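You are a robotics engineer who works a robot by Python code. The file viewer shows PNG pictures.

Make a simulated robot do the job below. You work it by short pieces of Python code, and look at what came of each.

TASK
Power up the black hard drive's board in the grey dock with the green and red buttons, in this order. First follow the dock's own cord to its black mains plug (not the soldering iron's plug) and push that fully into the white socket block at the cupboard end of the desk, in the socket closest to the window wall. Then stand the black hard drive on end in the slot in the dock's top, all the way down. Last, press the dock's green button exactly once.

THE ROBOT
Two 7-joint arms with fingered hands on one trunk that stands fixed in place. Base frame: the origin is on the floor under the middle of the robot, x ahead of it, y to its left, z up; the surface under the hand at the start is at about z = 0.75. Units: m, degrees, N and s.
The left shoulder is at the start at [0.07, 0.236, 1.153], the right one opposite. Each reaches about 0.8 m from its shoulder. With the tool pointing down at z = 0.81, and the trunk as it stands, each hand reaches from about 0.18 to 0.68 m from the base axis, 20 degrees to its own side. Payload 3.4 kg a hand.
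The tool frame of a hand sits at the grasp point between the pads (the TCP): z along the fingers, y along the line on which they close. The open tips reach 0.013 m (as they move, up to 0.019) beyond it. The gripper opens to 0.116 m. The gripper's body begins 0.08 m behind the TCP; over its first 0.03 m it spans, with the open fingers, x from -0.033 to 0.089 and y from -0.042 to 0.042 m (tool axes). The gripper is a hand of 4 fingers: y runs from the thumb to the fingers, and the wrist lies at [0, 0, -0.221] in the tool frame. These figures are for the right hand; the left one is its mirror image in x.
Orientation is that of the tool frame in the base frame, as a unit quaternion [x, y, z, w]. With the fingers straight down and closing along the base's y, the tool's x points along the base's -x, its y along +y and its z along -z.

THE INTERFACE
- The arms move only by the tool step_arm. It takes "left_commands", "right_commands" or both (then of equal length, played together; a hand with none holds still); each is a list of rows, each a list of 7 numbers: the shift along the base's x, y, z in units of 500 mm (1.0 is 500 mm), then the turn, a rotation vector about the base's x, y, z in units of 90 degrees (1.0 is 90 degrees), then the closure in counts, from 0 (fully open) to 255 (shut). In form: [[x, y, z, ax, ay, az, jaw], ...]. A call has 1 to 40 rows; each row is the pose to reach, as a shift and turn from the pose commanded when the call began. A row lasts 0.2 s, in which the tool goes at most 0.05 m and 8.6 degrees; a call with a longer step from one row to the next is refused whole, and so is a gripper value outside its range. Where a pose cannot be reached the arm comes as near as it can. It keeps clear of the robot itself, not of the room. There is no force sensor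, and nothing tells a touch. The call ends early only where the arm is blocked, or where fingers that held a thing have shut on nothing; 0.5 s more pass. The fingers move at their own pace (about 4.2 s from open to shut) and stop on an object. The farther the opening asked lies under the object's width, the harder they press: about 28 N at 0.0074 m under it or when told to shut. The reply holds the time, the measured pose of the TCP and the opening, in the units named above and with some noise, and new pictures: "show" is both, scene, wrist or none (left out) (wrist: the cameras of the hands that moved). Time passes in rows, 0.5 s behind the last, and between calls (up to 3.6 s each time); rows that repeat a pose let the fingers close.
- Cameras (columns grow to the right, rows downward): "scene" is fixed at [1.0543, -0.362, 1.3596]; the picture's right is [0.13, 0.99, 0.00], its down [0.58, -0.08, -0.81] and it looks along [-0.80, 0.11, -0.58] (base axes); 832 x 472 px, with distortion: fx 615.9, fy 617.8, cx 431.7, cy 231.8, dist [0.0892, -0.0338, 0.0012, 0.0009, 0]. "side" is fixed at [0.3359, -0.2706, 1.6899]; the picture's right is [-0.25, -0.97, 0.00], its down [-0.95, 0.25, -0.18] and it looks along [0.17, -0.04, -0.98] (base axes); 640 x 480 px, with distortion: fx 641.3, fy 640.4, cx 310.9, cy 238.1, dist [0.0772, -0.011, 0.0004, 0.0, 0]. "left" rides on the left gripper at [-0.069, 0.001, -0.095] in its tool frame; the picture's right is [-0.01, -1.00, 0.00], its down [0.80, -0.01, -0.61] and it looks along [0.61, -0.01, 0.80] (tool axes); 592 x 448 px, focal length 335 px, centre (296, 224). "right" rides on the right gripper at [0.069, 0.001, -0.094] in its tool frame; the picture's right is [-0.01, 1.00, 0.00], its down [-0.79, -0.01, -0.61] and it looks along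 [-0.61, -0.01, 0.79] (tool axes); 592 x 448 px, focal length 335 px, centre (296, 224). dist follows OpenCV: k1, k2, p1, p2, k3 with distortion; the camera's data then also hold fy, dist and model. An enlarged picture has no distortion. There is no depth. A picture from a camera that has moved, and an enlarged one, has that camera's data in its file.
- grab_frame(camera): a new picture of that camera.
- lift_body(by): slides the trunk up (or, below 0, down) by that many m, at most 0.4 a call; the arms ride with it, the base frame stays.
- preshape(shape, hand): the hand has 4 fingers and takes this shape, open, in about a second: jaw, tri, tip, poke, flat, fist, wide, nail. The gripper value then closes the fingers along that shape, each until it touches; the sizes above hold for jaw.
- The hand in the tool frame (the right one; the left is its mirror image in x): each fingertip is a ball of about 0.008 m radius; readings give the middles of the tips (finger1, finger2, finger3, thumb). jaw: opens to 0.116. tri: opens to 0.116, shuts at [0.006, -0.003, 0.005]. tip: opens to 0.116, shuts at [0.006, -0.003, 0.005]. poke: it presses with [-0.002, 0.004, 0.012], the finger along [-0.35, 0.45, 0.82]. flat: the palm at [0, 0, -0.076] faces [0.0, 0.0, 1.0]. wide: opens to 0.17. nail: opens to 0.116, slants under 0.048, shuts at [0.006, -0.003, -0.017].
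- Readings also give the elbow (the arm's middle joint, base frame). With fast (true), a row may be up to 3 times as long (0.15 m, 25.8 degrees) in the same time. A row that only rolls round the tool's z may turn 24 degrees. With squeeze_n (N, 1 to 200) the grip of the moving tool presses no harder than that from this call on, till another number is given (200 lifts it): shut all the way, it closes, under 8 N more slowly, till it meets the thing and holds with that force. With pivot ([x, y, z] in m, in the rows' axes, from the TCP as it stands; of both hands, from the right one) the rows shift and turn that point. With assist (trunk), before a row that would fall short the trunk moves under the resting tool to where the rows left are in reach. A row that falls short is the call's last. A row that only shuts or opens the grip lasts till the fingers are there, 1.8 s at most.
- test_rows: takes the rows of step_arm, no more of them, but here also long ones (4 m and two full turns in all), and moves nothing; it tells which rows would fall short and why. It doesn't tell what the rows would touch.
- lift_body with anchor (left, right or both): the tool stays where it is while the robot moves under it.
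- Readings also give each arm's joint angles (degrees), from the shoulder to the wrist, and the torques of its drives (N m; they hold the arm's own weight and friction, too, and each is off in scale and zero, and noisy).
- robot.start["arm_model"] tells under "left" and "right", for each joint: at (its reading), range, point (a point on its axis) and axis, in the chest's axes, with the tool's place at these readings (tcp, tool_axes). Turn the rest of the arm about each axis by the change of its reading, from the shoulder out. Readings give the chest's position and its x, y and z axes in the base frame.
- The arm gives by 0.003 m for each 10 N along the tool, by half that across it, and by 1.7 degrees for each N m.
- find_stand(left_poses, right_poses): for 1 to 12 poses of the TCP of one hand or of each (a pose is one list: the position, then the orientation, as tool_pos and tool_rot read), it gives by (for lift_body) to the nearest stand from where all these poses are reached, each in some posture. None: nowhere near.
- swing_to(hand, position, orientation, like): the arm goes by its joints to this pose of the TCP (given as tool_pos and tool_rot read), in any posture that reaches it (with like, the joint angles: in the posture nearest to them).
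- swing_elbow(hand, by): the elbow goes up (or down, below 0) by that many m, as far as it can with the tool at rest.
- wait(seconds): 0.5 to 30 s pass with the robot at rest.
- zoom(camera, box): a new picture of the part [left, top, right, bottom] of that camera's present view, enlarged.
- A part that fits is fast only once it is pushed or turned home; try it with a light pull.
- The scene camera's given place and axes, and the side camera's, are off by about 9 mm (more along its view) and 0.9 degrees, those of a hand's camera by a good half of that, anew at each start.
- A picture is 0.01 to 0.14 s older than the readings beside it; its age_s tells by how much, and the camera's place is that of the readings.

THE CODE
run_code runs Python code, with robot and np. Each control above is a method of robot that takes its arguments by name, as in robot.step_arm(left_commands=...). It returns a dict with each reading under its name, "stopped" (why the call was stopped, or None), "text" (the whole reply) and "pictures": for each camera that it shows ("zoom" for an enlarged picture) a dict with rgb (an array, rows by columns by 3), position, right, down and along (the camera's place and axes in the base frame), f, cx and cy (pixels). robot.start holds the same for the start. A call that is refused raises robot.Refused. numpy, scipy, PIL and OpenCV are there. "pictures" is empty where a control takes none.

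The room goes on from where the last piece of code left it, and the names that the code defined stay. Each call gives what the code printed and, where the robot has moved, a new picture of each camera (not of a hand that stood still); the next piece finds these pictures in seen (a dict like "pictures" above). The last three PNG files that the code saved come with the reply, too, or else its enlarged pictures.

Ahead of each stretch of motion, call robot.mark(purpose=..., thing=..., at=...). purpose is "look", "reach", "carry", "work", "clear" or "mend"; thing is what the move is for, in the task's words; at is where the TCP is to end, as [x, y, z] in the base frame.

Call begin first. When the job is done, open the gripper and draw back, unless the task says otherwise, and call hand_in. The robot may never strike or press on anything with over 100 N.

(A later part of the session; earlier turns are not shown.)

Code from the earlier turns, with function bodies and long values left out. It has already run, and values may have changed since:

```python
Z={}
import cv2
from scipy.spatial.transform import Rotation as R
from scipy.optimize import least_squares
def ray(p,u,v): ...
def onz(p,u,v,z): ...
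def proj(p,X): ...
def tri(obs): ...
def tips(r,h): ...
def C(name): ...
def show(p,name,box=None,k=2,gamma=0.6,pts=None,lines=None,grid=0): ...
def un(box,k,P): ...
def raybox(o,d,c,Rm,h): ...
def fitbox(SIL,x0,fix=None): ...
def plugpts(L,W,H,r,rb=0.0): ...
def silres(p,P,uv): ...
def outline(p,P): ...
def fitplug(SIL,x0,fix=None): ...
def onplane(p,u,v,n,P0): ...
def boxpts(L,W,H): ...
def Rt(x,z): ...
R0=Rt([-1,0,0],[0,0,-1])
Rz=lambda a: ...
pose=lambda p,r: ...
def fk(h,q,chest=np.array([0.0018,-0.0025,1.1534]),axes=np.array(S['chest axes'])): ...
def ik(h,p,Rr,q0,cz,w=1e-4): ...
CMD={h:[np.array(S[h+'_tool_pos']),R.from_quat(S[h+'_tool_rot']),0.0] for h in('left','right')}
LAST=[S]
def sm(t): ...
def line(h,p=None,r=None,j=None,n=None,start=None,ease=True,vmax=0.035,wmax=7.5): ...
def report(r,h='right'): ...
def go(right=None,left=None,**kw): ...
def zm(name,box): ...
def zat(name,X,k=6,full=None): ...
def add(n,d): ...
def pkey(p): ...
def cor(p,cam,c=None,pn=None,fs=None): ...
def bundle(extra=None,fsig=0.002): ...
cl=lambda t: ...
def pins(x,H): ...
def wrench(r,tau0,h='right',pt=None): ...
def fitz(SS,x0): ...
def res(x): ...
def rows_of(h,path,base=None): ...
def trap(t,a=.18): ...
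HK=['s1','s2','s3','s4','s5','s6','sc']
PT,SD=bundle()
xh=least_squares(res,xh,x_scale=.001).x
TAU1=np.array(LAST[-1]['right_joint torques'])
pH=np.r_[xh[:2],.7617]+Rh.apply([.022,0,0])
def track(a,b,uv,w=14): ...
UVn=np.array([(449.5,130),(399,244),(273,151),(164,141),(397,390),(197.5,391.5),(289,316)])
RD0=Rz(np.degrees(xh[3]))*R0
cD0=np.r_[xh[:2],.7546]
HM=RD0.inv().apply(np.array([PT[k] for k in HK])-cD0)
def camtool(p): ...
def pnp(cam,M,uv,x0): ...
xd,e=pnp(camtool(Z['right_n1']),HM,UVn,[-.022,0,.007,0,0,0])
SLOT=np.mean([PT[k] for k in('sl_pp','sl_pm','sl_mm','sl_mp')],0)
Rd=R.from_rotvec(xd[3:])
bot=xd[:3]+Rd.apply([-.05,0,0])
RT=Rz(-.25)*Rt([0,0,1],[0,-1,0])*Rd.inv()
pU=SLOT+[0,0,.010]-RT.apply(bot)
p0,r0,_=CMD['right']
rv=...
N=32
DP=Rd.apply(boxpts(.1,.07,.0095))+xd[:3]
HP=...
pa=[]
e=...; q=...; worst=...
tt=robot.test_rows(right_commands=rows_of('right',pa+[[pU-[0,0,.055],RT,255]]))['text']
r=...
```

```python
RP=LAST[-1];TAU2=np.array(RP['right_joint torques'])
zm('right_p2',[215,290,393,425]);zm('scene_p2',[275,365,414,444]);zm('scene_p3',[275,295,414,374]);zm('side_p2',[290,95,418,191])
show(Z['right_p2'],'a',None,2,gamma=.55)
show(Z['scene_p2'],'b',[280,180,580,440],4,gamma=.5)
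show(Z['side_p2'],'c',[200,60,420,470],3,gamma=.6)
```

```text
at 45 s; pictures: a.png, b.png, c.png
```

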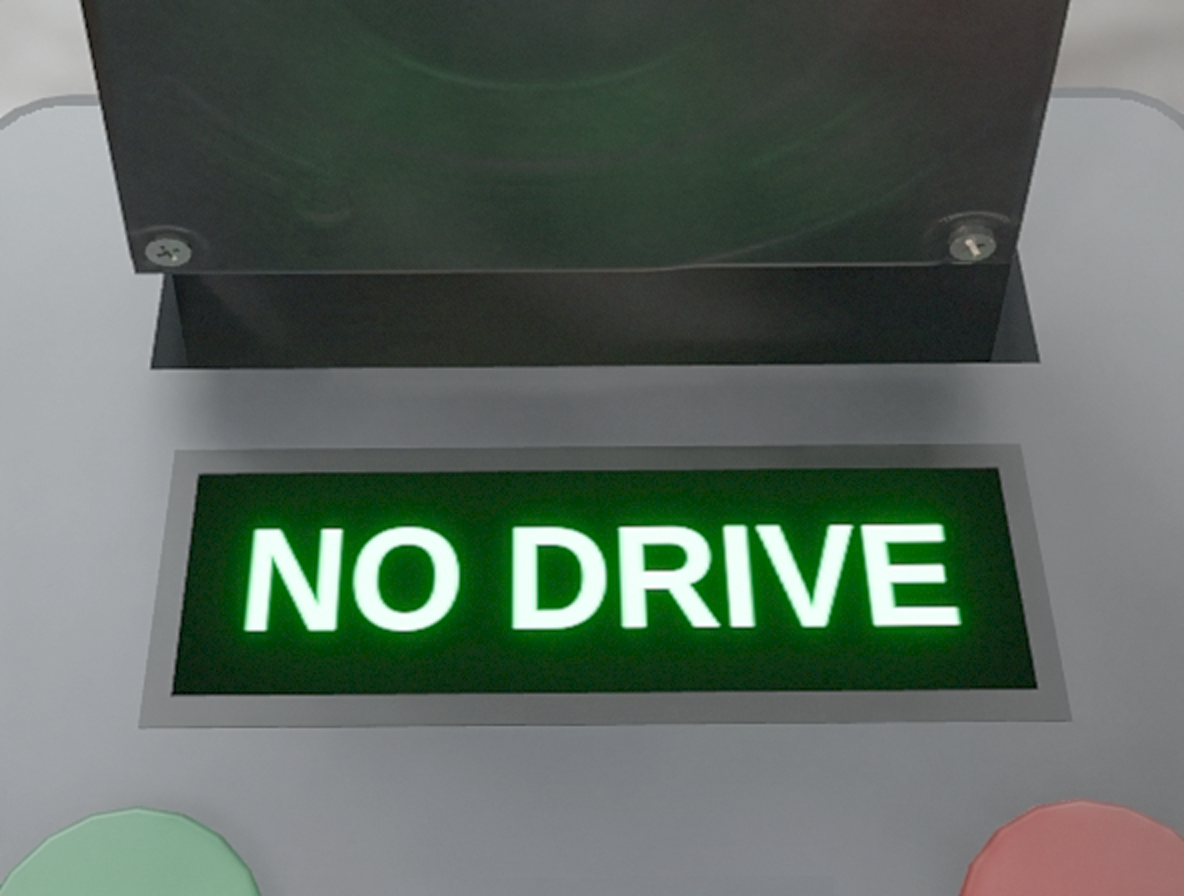

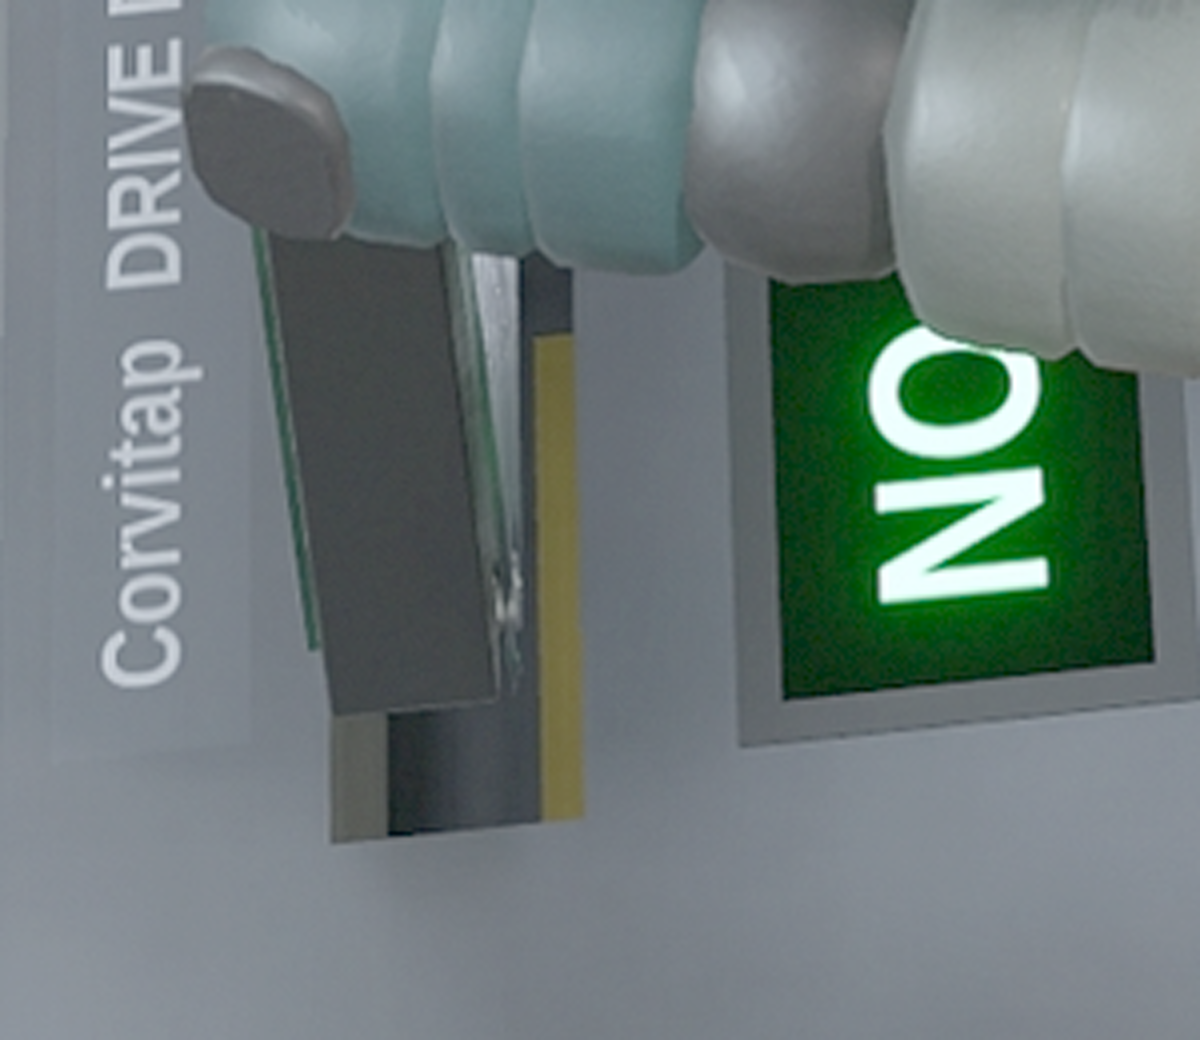

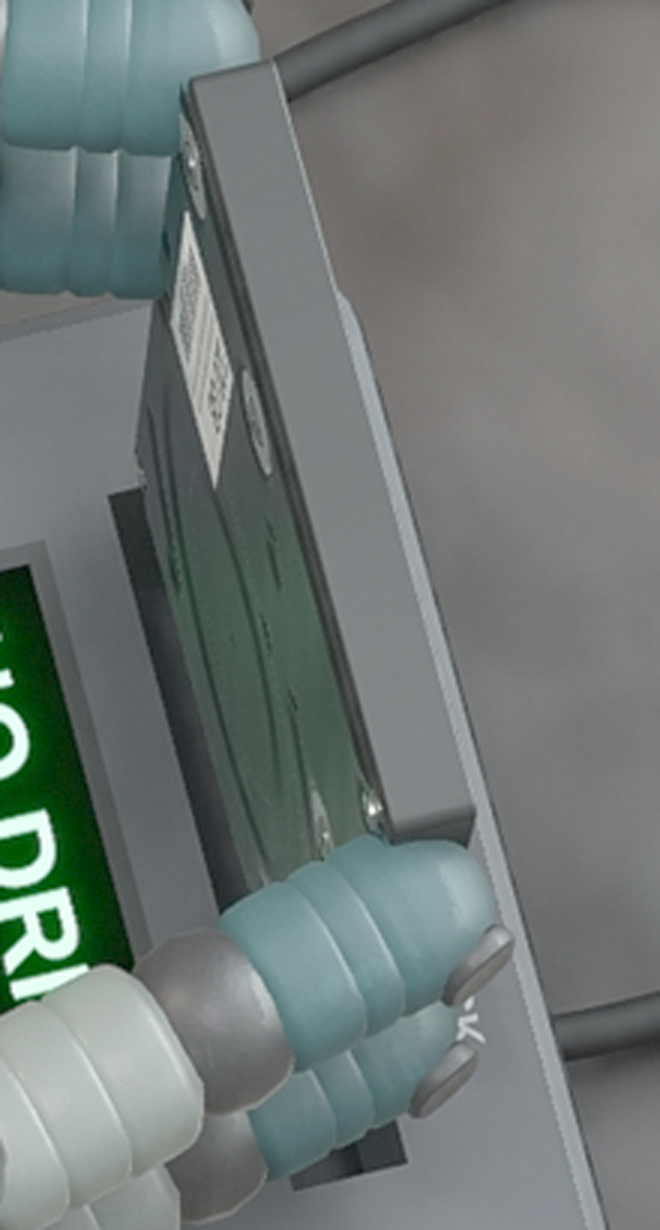

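```python
add('right_p2',dict(zip(['sl_pp','sl_mp','di_pm','di_mm','di_pp','di_mp'],un([0,0],2,[(151,369),(1041,362),(199,475),(998,468),(172,695),(1037,689)]))))
add('scene_p2',dict(zip(['sl_pm','sl_pp','di_pm','di_pp'],un([280,180],4,[(331,844),(585,818),(783,700),(1155,661)]))))
add('side_p2',dict(zip(['sl_pp','sl_mp','sl_mm'],un([200,60],3,[(108,495),(292,1190),(408,1163)]))))
PT,SD=bundle();SLOT=np.mean([PT[k] for k in('sl_pp','sl_pm','sl_mm','sl_mp')],0)
for k in('sl_pp','sl_pm','sl_mm','sl_mp','green','red'):print(k,PT[k])
def fitdrive(O,x0):
    cs={n:C(n) for n,_,_ in O}
    def res(x):
        Rr=R.from_rotvec(x[3:6])*Rt([0,0,1],[0,-1,0]);L,W,a,b=x[6:]
        D={'bpL':[-L,-W,a],'bpB':[-L,-W,b],'bmL':[-L,W,a],'tpL':[L,-W,a],'tpB':[L,-W,b],'tmL':[L,W,a],'tmB':[L,W,b]};D.update(dict(zip(HK,HM)))
        return np.concatenate([proj(cs[n],Rr.apply(D[k])+x[:3])[0]-uv for n,k,uv in O]+[(x[6:]-[.0499,.035,-.0035,.0036])/.0004])
    s=least_squares(res,x0,x_scale=[.001]*3+[.01]*3+[.001]*4,loss='soft_l1');Rr=R.from_rotvec(s.x[3:6])*Rt([0,0,1],[0,-1,0])
    print('max px',np.abs(s.fun).max(),'centre',s.x[:3],'rot',np.degrees(s.x[3:6]),s.x[6:],'bottom',Rr.apply([-.05,0,0])+s.x[:3]);return s.x
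O=[('right_p1',k,uv) for k,uv in zip(HK[:4],UVn[:4])]+[('right_p2',k,uv) for k,uv in zip(['s6','s5','bpL','bmL'],un([0,0],2,[(168,251),(972,243),(135,273),(1015,265)]))]
O+=[('scene_p2',k,uv) for k,uv in zip(['bpB','bpL'],un([280,180],4,[(332,716),(497,697)]))]
O+=[('side_p2',k,uv) for k,uv in zip(['tpL','tpB','tmB','tmL'],un([200,60],3,[(189,80),(273,62),(471,805),(388,825)]))]
xD=fitdrive(O,np.r_[.59,-.387,.852,0,0,0,.05,.035,-.0035,.0036]);print(SLOT)
```

```text
cost 51.91530817559618 448 big [(('right_c4', 'tip'), np.float64(2.5)), (np.int64(0), np.float64(2.2)), (np.int64(16), np.float64(-2.5))]
scene [ 0.0131 -0.0024  0.0014] [-0.2538  0.1098 -0.2959] 0.0003
side [-0.0021 -0.0065 -0.0016] [-0.2962 -0.0213 -0.2226] 0.0003
right [-0.0006 -0.0055 -0.0123] [-0.4315  0.0321 -0.1173] 0.0005
left [-0.0038 -0.0003  0.0029] [ 0.0301 -0.2035  0.0483] 0.0002
sl_pp [ 0.6257 -0.382   0.7915]
sl_pm [ 0.6256 -0.3934  0.7915]
sl_mm [ 0.5537 -0.3931  0.7916]
sl_mp [ 0.5539 -0.3816  0.7916]
green [ 0.6219 -0.3378  0.7936]
red [ 0.5579 -0.3375  0.7938]
max px 2.5071406225711996 centre [ 0.5912 -0.3882  0.851 ] rot [-0.219  -0.0603 -0.405 ] [ 0.0501  0.0346 -0.0036  0.0038] bottom [ 0.5912 -0.3884  0.801 ]
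[ 0.5897 -0.3876  0.7916]
at 45 s; pictures: none, as the robot has not moved
```

```python
dR=R.from_rotvec(np.radians([.2,.05,.15]));b0=np.array([.5912,-.3884,.801]);b1=SLOT+[0,0,.0015]
pT=b1+dR.apply(CMD['right'][0]-b0);rT=dR*CMD['right'][1];print(pT)
r=go(line('right',pT,rT,n=4));print(wrench(r,TAU2))
zm('right_q2',[215,290,393,425]);zm('scene_q2',[275,365,414,444])
show(Z['right_q2'],'a',[0,60,592,260],2,gamma=.55)
show(Z['scene_q2'],'b',[280,180,580,440],4,gamma=.5)
```

```text
[ 0.5906 -0.3792  0.8653]
t 46.1 stopped None
right pos [ 0.5907 -0.3796  0.8668] err mm [ 0.1 -0.4  1.5] rot err [-0.18 -0.01  0.03] w 0.0618
 q [83.9, 10.9, -125.6, 44.0, -140.3, 114.8, 33.1] tau [14.17, -0.29, 2.31, -2.99, -0.85, 0.55, 0.09] chest [0.0038, -0.0007, 1.052]
 tips [[0.0189, 0.0398, 0.0044], [-0.0186, 0.0404, 0.0035], [-0.0201, -0.0385, 0.0038], [0.0191, -0.0391, 0.0043]]
[ 0.0905 -0.0945 -0.2988]
at 46 s; pictures: scene, right, side, a.png, b.png
```

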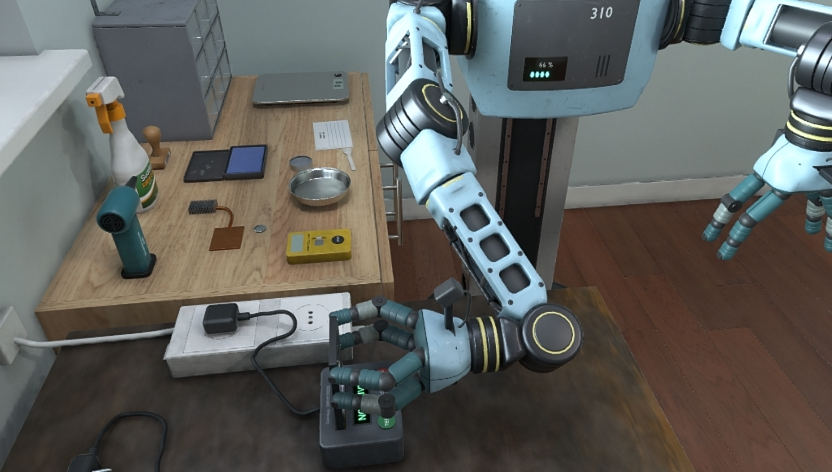

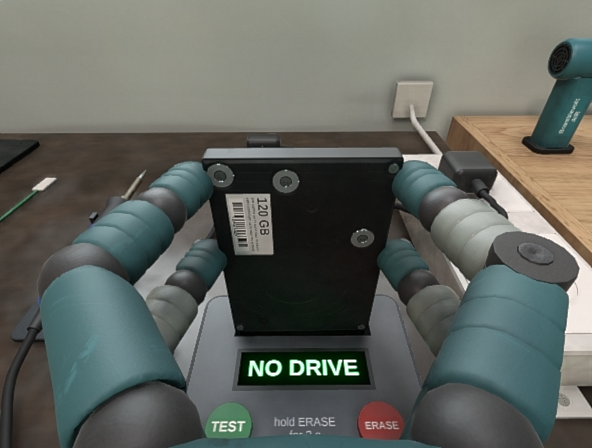

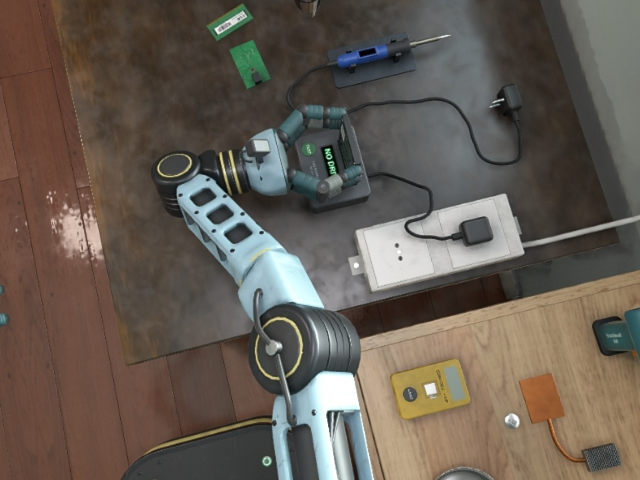

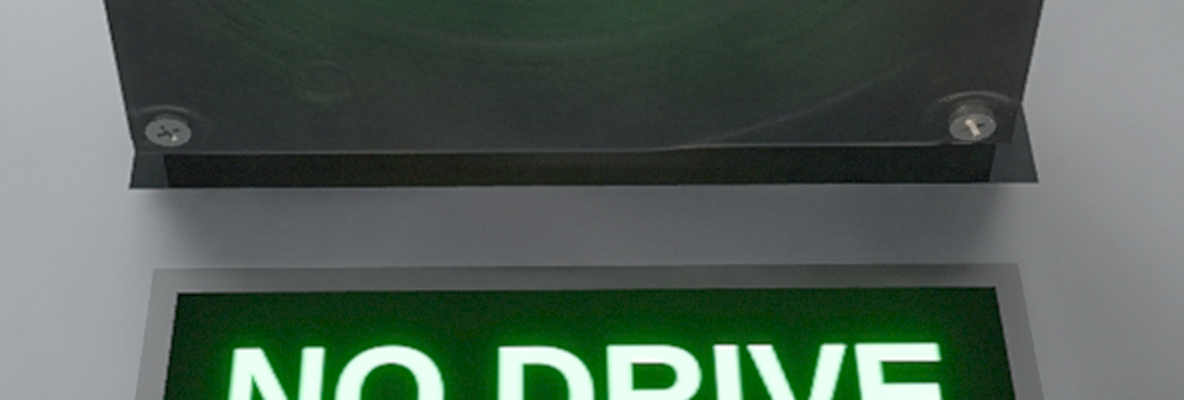

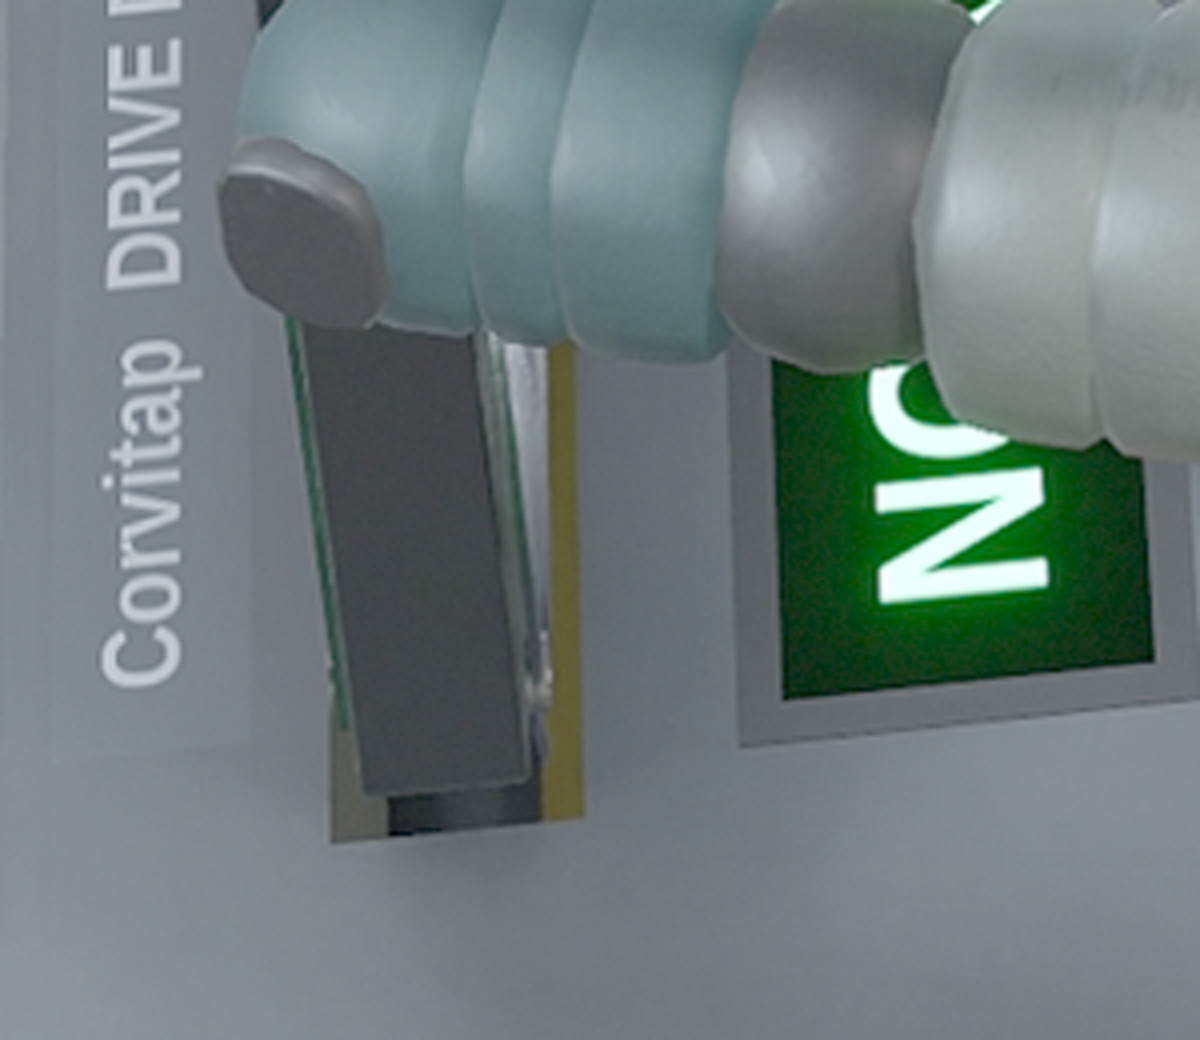

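```python
p0,r0,_=CMD['right']
pa=[[p0+[-.0006,.0002,-.0006],r0,255],[p0+[-.0007,.0002,-.0015],r0,255]]
pa+=line('right',p0+[-.0007,.0002,-.010],n=4,start=pa[-1])
r=go(pa);print(wrench(r,TAU2))
zm('right_r2',[215,270,393,405]);zm('scene_r2',[275,365,414,444])
show(Z['right_r2'],'a',[0,60,592,300],2,gamma=.55)
show(Z['scene_r2'],'b',[280,180,580,440],3,gamma=.5)
```

```text
t 47.9 stopped None
right pos [ 0.5904 -0.3787  0.8535] err mm [ 0.5  0.3 -1.8] rot err [-0.01 -0.07 -0.03] w 0.0618
 q [82.3, 10.0, -125.7, 42.0, -140.4, 114.0, 33.6] tau [14.06, -0.23, 2.09, -2.79, -0.86, 0.5, 0.02] chest [0.0038, -0.0007, 1.052]
 tips [[0.0189, 0.0398, 0.0044], [-0.0186, 0.0404, 0.0035], [-0.0201, -0.0385, 0.0038], [0.0191, -0.0391, 0.0043]]
[ 0.2781 -0.1341 -0.4396]
at 48 s; pictures: scene, right, side, a.png, b.png
```

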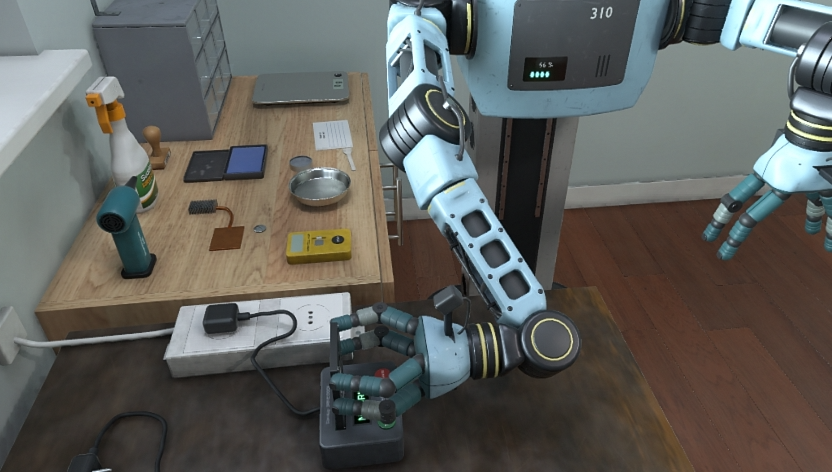

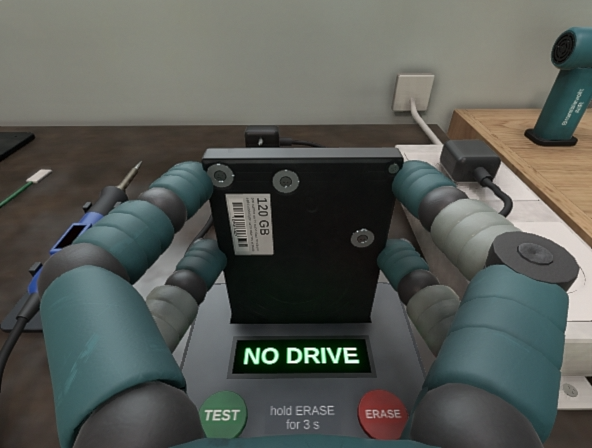

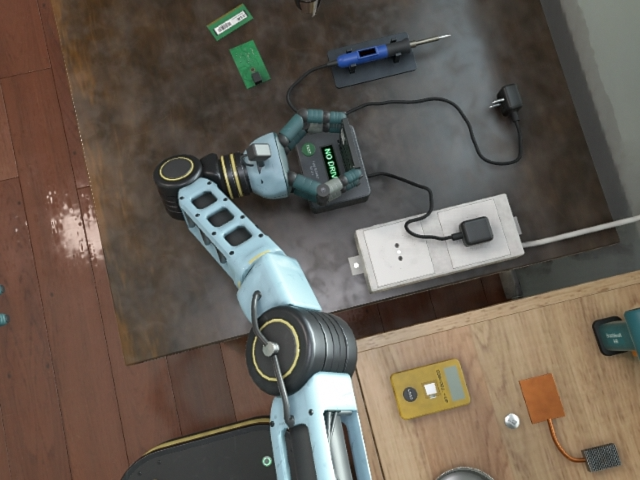

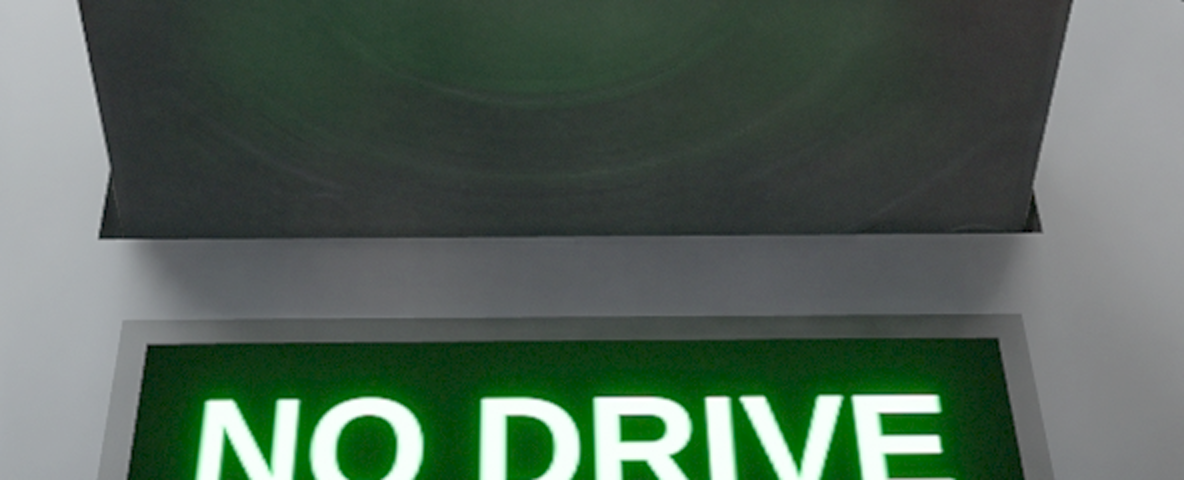

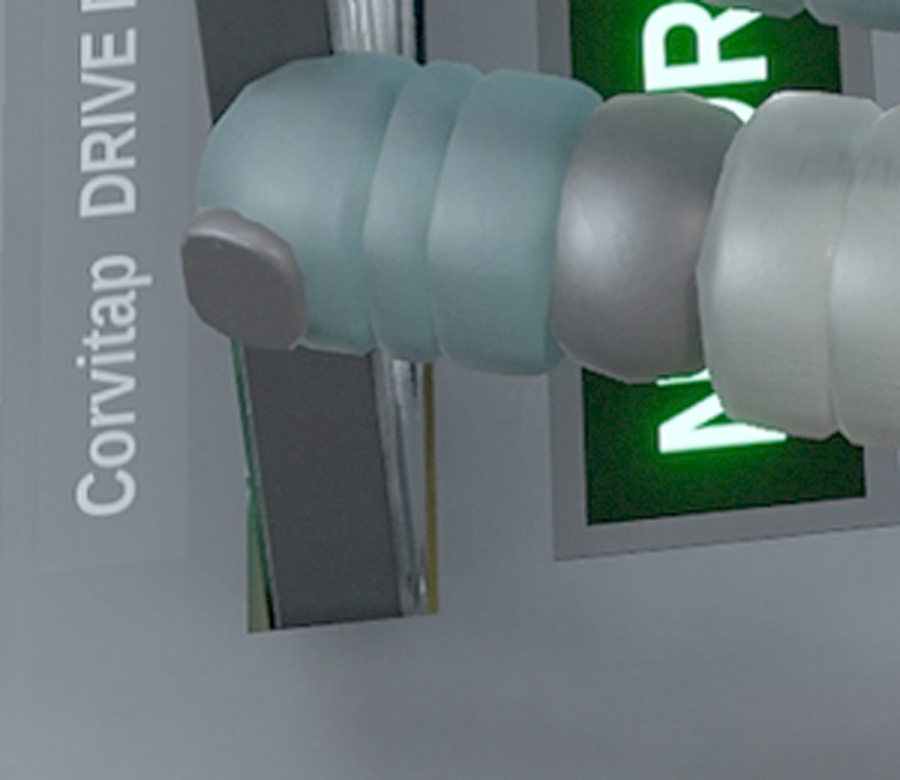

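```python
robot.mark(purpose='work',thing="push the black hard drive all the way down the dock's slot",at=[.590,-.379,.8265])
p0,r0,_=CMD['right']
r=go(line('right',[p0[0]+.0001,p0[1],.8265],n=10));print(wrench(r,TAU2))
zm('right_s1',[120,90,480,362]);zm('scene_s',[262,335,438,435]);zm('side_s',[290,95,418,191])
print(track(Z['right_p1'],Z['right_s1'],UVn[:4]))
```

```text
t 50.2 stopped None
right pos [ 0.5902 -0.3785  0.829 ] err mm [0.2 0.5 2.5] rot err [-0.18 -0.24  0.03] w 0.062
 q [76.8, 5.7, -126.3, 32.0, -140.8, 110.0, 33.1] tau [9.73, -0.39, 1.99, -1.54, 0.69, -0.28, 0.07] chest [0.0031, 0.0015, 1.0519]
 tips [[0.0189, 0.0398, 0.0044], [-0.0186, 0.0404, 0.0035], [-0.0201, -0.0385, 0.0038], [0.0191, -0.0391, 0.0043]]
[-0.7462 -0.7068 -8.4203]
[[ 0.25   -1.75    0.8764]
 [ 0.     -1.25    0.8791]
 [-0.5    -1.5     0.9496]
 [-0.75   -2.      0.7252]]
at 50 s; pictures: scene, right, side, 134_zoom.png, 135_zoom.png, 136_zoom.png
```

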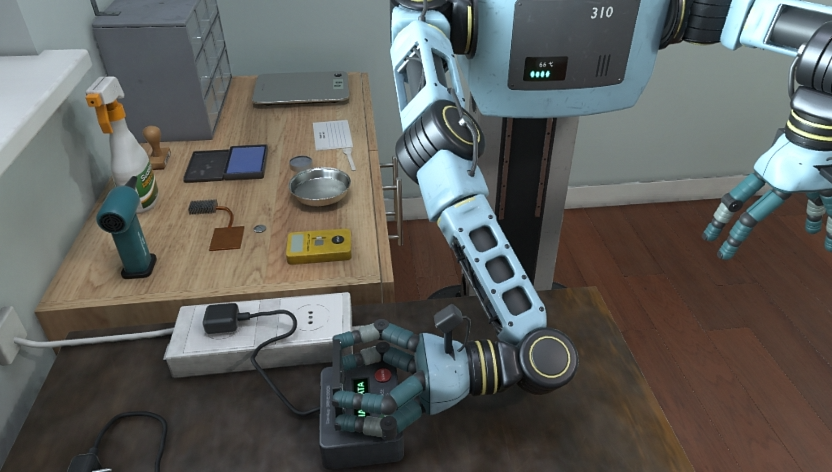

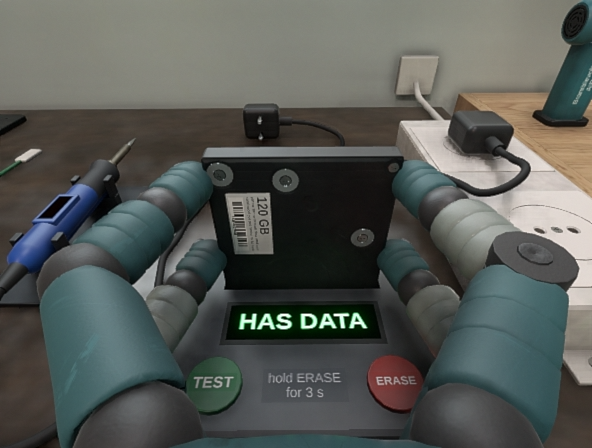

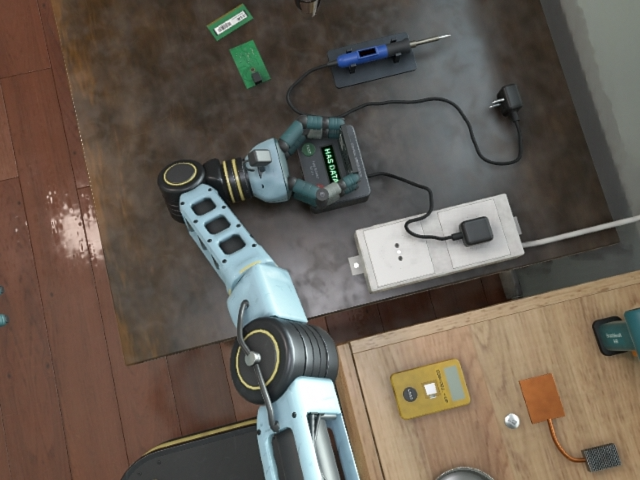

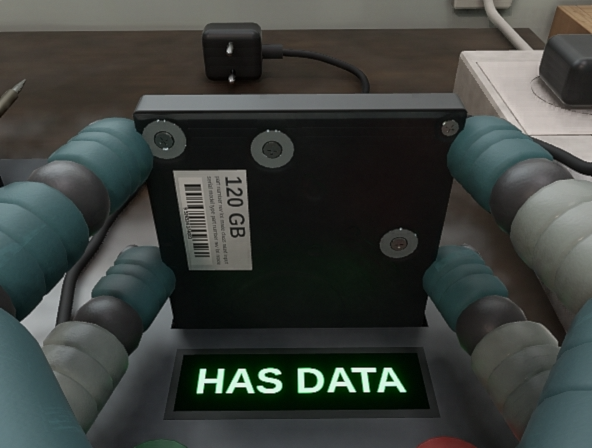

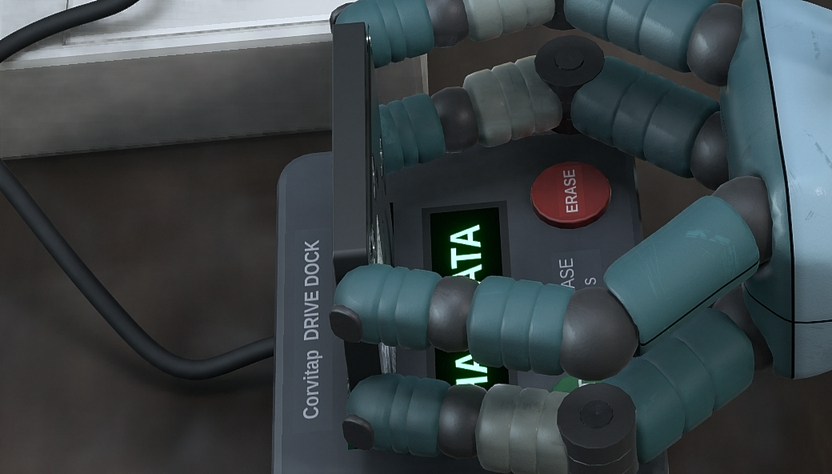

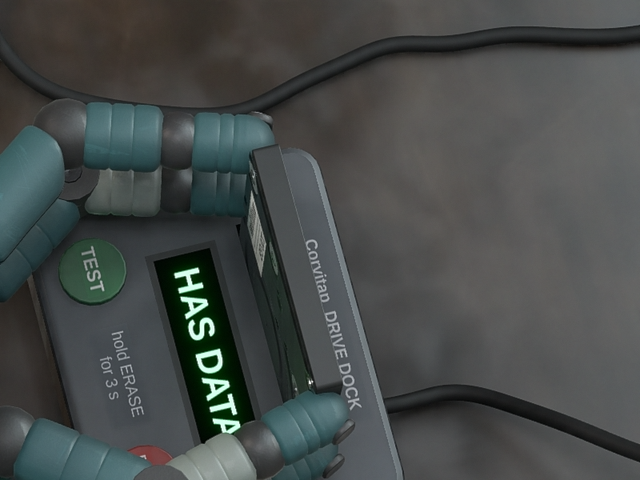

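```python
print('slot floor',onplane(C('scene_dock'),290,174,[1,0,0],PT['sl_mm']),onplane(C('right_dock'),205,288,[1,0,0],PT['sl_pp']))
print('top corners',tri([(C('side_s'),277,145),(C('scene_s'),332,252)]),tri([(C('side_s'),342,384),(C('scene_s'),334,25)]))
# dock pose in tool frame from the hand camera, then drive bottom in base frame
ct=camtool(Z['right_s1']);DK=['sl_pp','sl_mp','di_pm','di_mm','di_pp','di_mp'];uv=np.array([(171,329),(429,326),(183,355),(417,352.5),(174,411),(430,409)])
ri=CMD['right'][1].inv();xk,e=pnp(ct,np.array([PT[k] for k in DK])-SLOT,uv,np.r_[ri.apply(SLOT-CMD['right'][0]),ri.as_rotvec()]);print(e,np.degrees((R.from_rotvec(xk[3:]).inv()*ri).as_rotvec()))
print('drive bottom',SLOT+R.from_rotvec(xk[3:]).inv().apply(bot+[.0004,0,0]-xk[:3]))
zm('right_s2',[160,290,450,448]);show(Z['right_s2'],'a',None,2,gamma=.7)
```

```text
slot floor [ 0.5537 -0.3882  0.7573] [ 0.6257 -0.3873  0.7577]
top corners (array([ 0.624 , -0.3908,  0.8576]), array([0.0004, 0.0004])) (array([ 0.555 , -0.3904,  0.8566]), array([0.0001, 0.0001]))
0.8751887849250011 [ 0.2597 -0.3776  0.0108]
drive bottom [ 0.5897 -0.3867  0.757 ]
at 50 s; pictures: a.png
```

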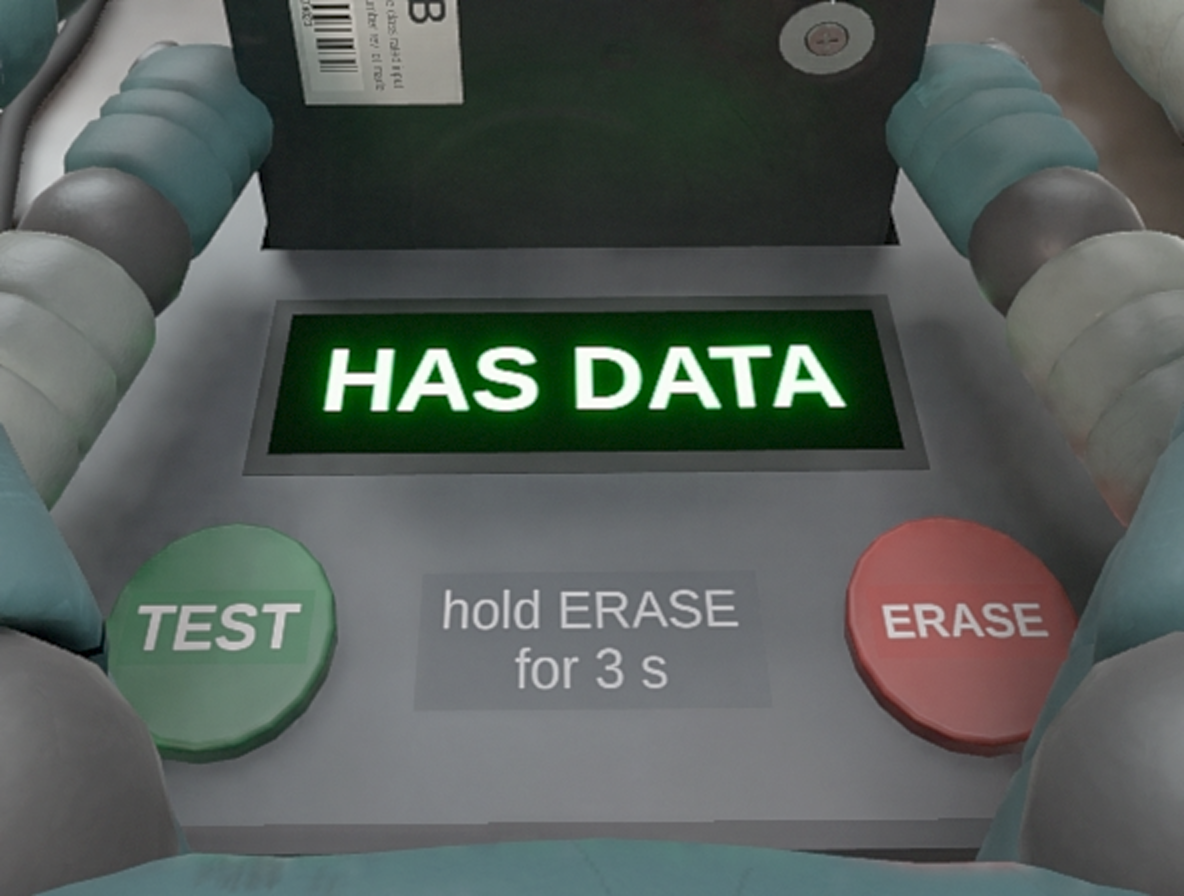

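```python
def Rb(b): b=np.radians(b);return Rt([0,-np.cos(b),np.sin(b)],[0,-np.sin(b),-np.cos(b)])
p0,r0,_=CMD['right'];p1=np.array([p0[0],p0[1],.8288]);p2=np.array([.618,-.318,.850])
robot.mark(purpose='clear',thing='the black hard drive',at=[float(v) for v in p2])
pa=[[p1,r0,255],[p1,r0,60]];N=15;rv=(Rb(25)*r0.inv()).as_rotvec();q=np.array(LAST[-1]['right_joint angles'])
TP=np.array([[sx*.019,sy*.052,.005] for sx in(-1,1) for sy in(-1,1)])
for i in range(1,N+1):
    t=i/N;p=p1+(p2-p1)*np.array([sm(cl((t-.45)/.55)),sm(cl(t/.65)),sm(cl(t/.7))]);rr=R.from_rotvec(rv*trap(t,.3))*r0
    pa.append([p,rr,60]);q,e,ea,pts=ik('right',p,rr,q,1.052)
    T=rr.apply(TP)+p;dd=np.linalg.norm(np.maximum(np.abs(T-[.5897,-.3876,.8075])-[.035,.005,.05],0),axis=1).min()-.008
    print(i,q.round(0),round(e,4),round(dd,4))
tt=robot.test_rows(right_commands=rows_of('right',pa))['text'];print(tt)
if tt.startswith('every'):
    r=go(pa)
    robot.mark(purpose='reach',thing="the dock's green button",at=[.622,-.334,.812])
    r=robot.preshape(shape='poke',hand='right');LAST.append(r);report(r);print(tips(r,'right'))
    zm('scene_t',[290,290,520,421])
```

```text
1 [  77.    5. -125.   31. -141.  110.   32.] 0.0 0.0088
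2 [  78.    6. -125.   34. -139.  110.   33.] 0.0 0.0094
3 [  81.    7. -124.   38. -136.  111.   34.] 0.0 0.0118
4 [  84.    9. -123.   43. -132.  111.   35.] 0.0 0.0162
5 [  87.   11. -122.   47. -127.  110.   36.] 0.0 0.022
6 [  90.   13. -120.   51. -123.  109.   37.] 0.0 0.0284
7 [  93.   15. -118.   54. -119.  108.   37.] 0.0 0.0345
8 [  95.   17. -116.   56. -115.  106.   36.] 0.0 0.0389
9 [  96.   19. -114.   57. -112.  104.   35.] 0.0 0.0407
10 [  97.   21. -112.   56. -109.  101.   33.] 0.0 0.0398
11 [  97.   22. -109.   55. -106.   99.   31.] 0.0 0.0384
12 [  97.   23. -107.   53. -104.   97.   28.] 0.0 0.0378
13 [  96.   24. -106.   51. -102.   96.   26.] 0.0 0.0375
14 [  96.   24. -105.   50. -101.   95.   25.] 0.0 0.0373
15 [  96.   24. -105.   49. -100.   95.   24.] 0.0 0.0373
every row is in reach
right fingertips at the last pose, as now bent (base frame): [[0.578, -0.337, 0.854], [0.578, -0.302, 0.838], [0.657, -0.302, 0.838], [0.657, -0.337, 0.854]]
t 54.7 stopped None
right pos [ 0.6179 -0.3187  0.8497] err mm [-0.1 -0.7 -0.3] rot err [-0.16  0.12 -0.19] w 0.0869
 q [91.2, 25.5, -92.9, 50.9, -110.6, 99.4, 23.9] tau [14.02, 0.14, 4.29, -0.16, -0.37, 0.07, 0.0] chest [0.0043, 0.0004, 1.0531]
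 tips [[0.0192, 0.0521, 0.004], [-0.0187, 0.052, 0.0044], [-0.0188, -0.0524, 0.0046], [0.0197, -0.0532, 0.0034]]
t 56.3 stopped None
right pos [ 0.6175 -0.3184  0.85  ] err mm [-0.5 -0.4  0. ] rot err [-0.16  0.12 -0.19] w 0.0
 q [91.2, 25.7, -92.9, 51.3, -110.6, 99.4, 24.0] tau [14.2, -0.03, 4.08, -0.13, -0.36, 0.1, 0.03] chest [0.0042, 0.0004, 1.0531]
 tips [[0.0193, 0.0137, -0.0174], [-0.0188, 0.0118, -0.0166], [-0.019, -0.0118, -0.019], [0.0017, 0.0007, 0.0043]]
[[ 0.6038 -0.3284  0.874 ]
 [ 0.6058 -0.2943  0.8571]
 [ 0.6294 -0.2932  0.8591]
 [ 0.6168 -0.3218  0.8468]]
at 56 s; pictures: scene, right, side, 142_zoom.png
```

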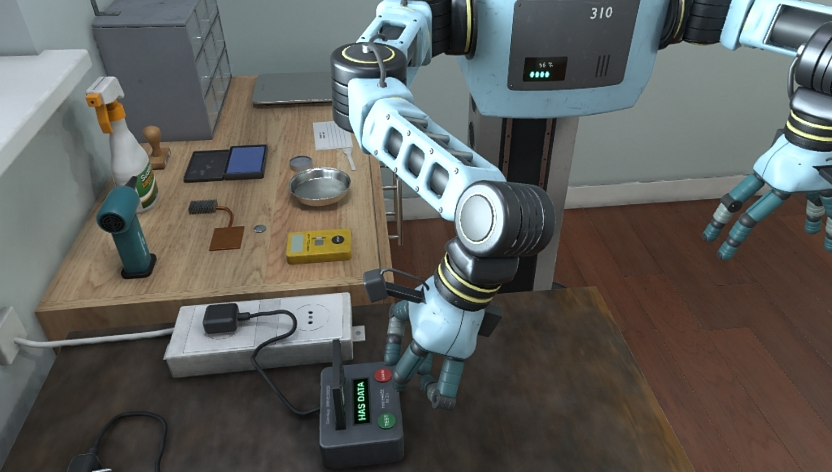

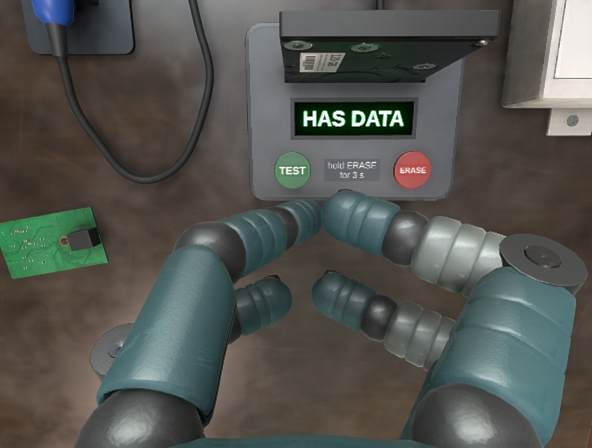

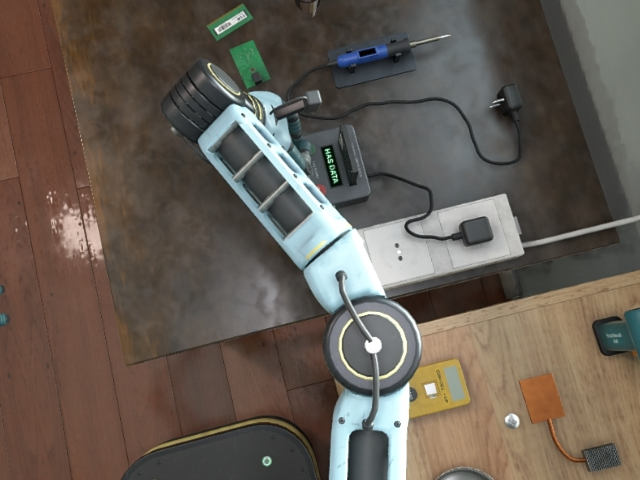

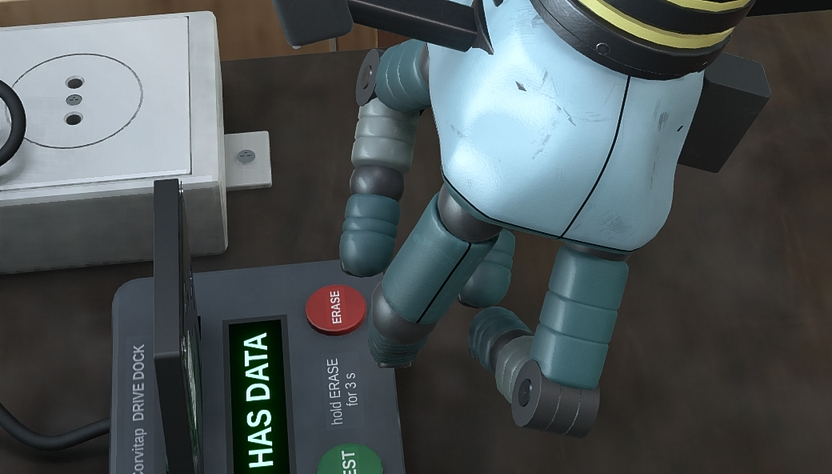

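```python
CMD['right'][2]=0
th=np.array([.0012,.0005,.0047]);RB=Rb(20);G=np.array([.6219,-.3378,.7937])
pB=G+[0,0,.008]-RB.apply(th);print(pB)
p0,r0,_=CMD['right'];p1=pB+[0,0,.008];rv=(RB*r0.inv()).as_rotvec();N=7;pa=[]
for i in range(1,N+1):
    t=i/N;pa.append([p0+(p1-p0)*np.array([sm(cl(t/.8)),sm(cl(t/.8)),sm(t)]),R.from_rotvec(rv*sm(t))*r0,0])
print(robot.test_rows(right_commands=rows_of('right',pa+[[pB-[0,0,.012],RB,0]]))['text'])
r=go(pa);print(tips(r,'right'));TAU3=np.array(r['right_joint torques'])
zm('right_u',[200,130,420,296]);zm('scene_u',[315,365,454,444])
show(Z['right_u'],'a',None,1,gamma=.8,pts=proj(C('right_u'),np.array([G,tips(r,'right')[3]])))
show(Z['scene_u'],'b',None,1,gamma=.8,pts=proj(C('scene_u'),np.array([G,tips(r,'right')[3]])))
```

```text
[ 0.6224 -0.3351  0.8057]
every row is in reach
right fingertips at the last pose, as now bent (base frame): [[0.608, -0.347, 0.816], [0.61, -0.311, 0.803], [0.634, -0.311, 0.805], [0.622, -0.339, 0.79]]
t 58.4 stopped None
right pos [ 0.6225 -0.3354  0.8138] err mm [ 0.1 -0.3  0.1] rot err [-0.03 -0.04 -0.24] w 0.0
 q [87.6, 27.8, -91.4, 48.0, -108.7, 93.6, 20.4] tau [14.51, 0.46, 4.04, -0.19, -0.32, 0.16, 0.07] chest [0.0042, 0.0003, 1.0531]
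 tips [[0.019, 0.0127, -0.0211], [-0.019, 0.0136, -0.0209], [-0.0187, -0.0128, -0.0202], [0.0017, 0.0003, 0.0064]]
[[ 0.6097 -0.346   0.8401]
 [ 0.609  -0.3103  0.8269]
 [ 0.6354 -0.311   0.8264]
 [ 0.6222 -0.3392  0.8084]]
at 58 s; pictures: scene, right, side, a.png, b.png
```

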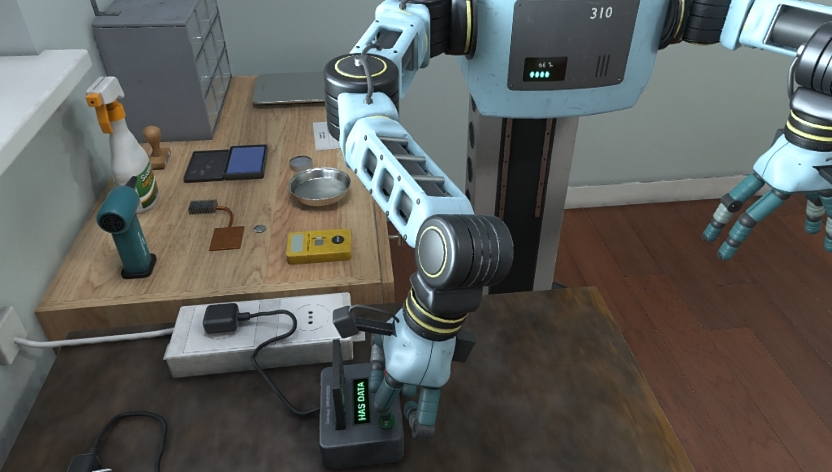

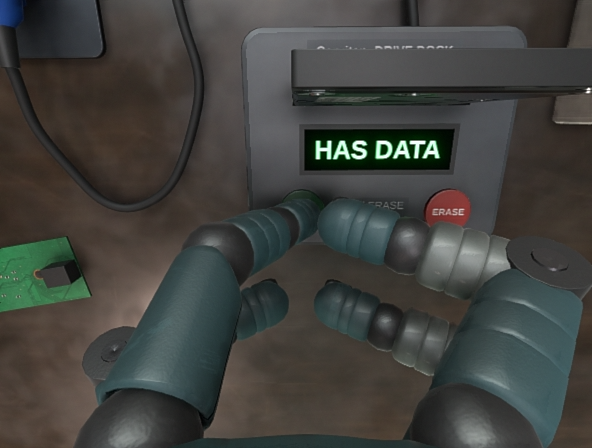

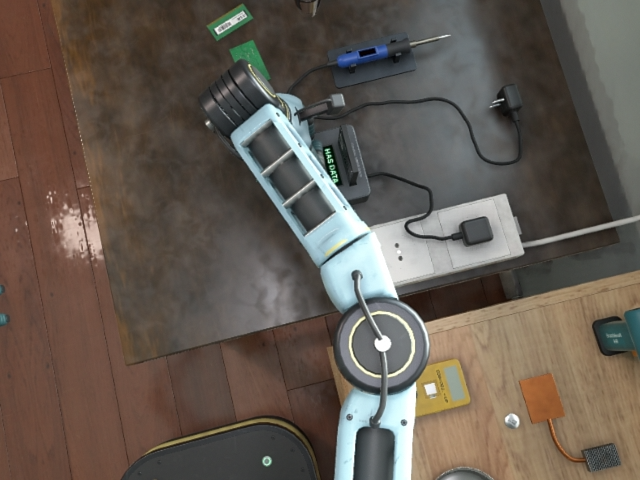

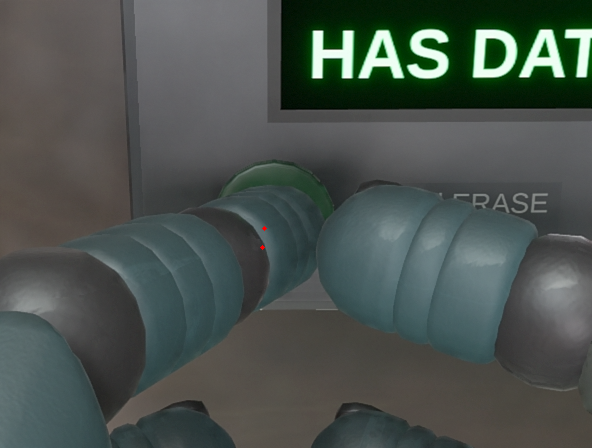

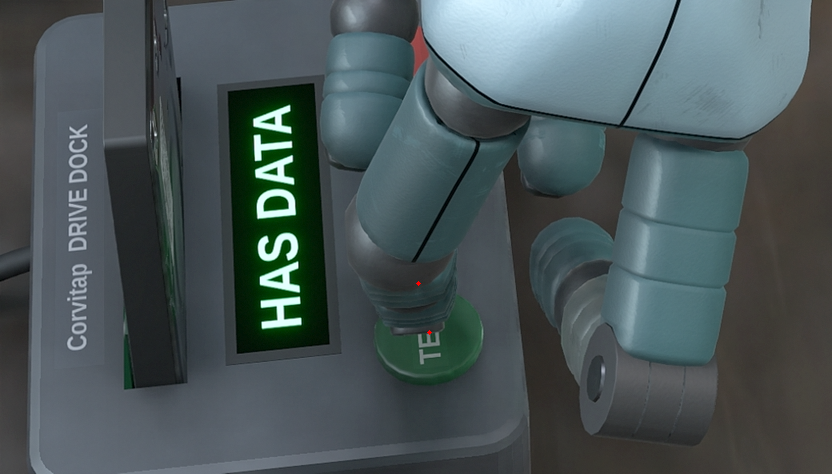

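```python
p0,r0,_=CMD['right'];pP=p0+[-.001,.001,-.0125]
robot.mark(purpose='work',thing="press the dock's green button once",at=[float(v) for v in pP.round(4)])
r=go(line('right',pP,n=6));print(tips(r,'right'),wrench(r,TAU3))
zm('scene_v',[315,365,454,444]);
```

```text
t 59.7 stopped None
right pos [ 0.6222 -0.3348  0.8063] err mm [ 0.8 -0.7  5.1] rot err [-0.2  -0.35 -0.1 ] w 0.0
 q [86.8, 27.3, -91.6, 47.5, -109.1, 92.6, 20.7] tau [6.81, -1.13, 2.04, 0.37, 1.33, 0.18, 0.07] chest [0.0033, -0.0011, 1.0534]
 tips [[0.019, 0.0127, -0.0211], [-0.019, 0.0136, -0.0209], [-0.0187, -0.0128, -0.0202], [0.0011, 0.0009, 0.0058]]
[[ 0.6093 -0.3453  0.8326]
 [ 0.6086 -0.3097  0.8193]
 [ 0.635  -0.3103  0.8189]
 [ 0.6213 -0.3378  0.8012]] [ -2.603    2.5488 -13.0058]
at 60 s; pictures: scene, right, side, 150_zoom.png
```

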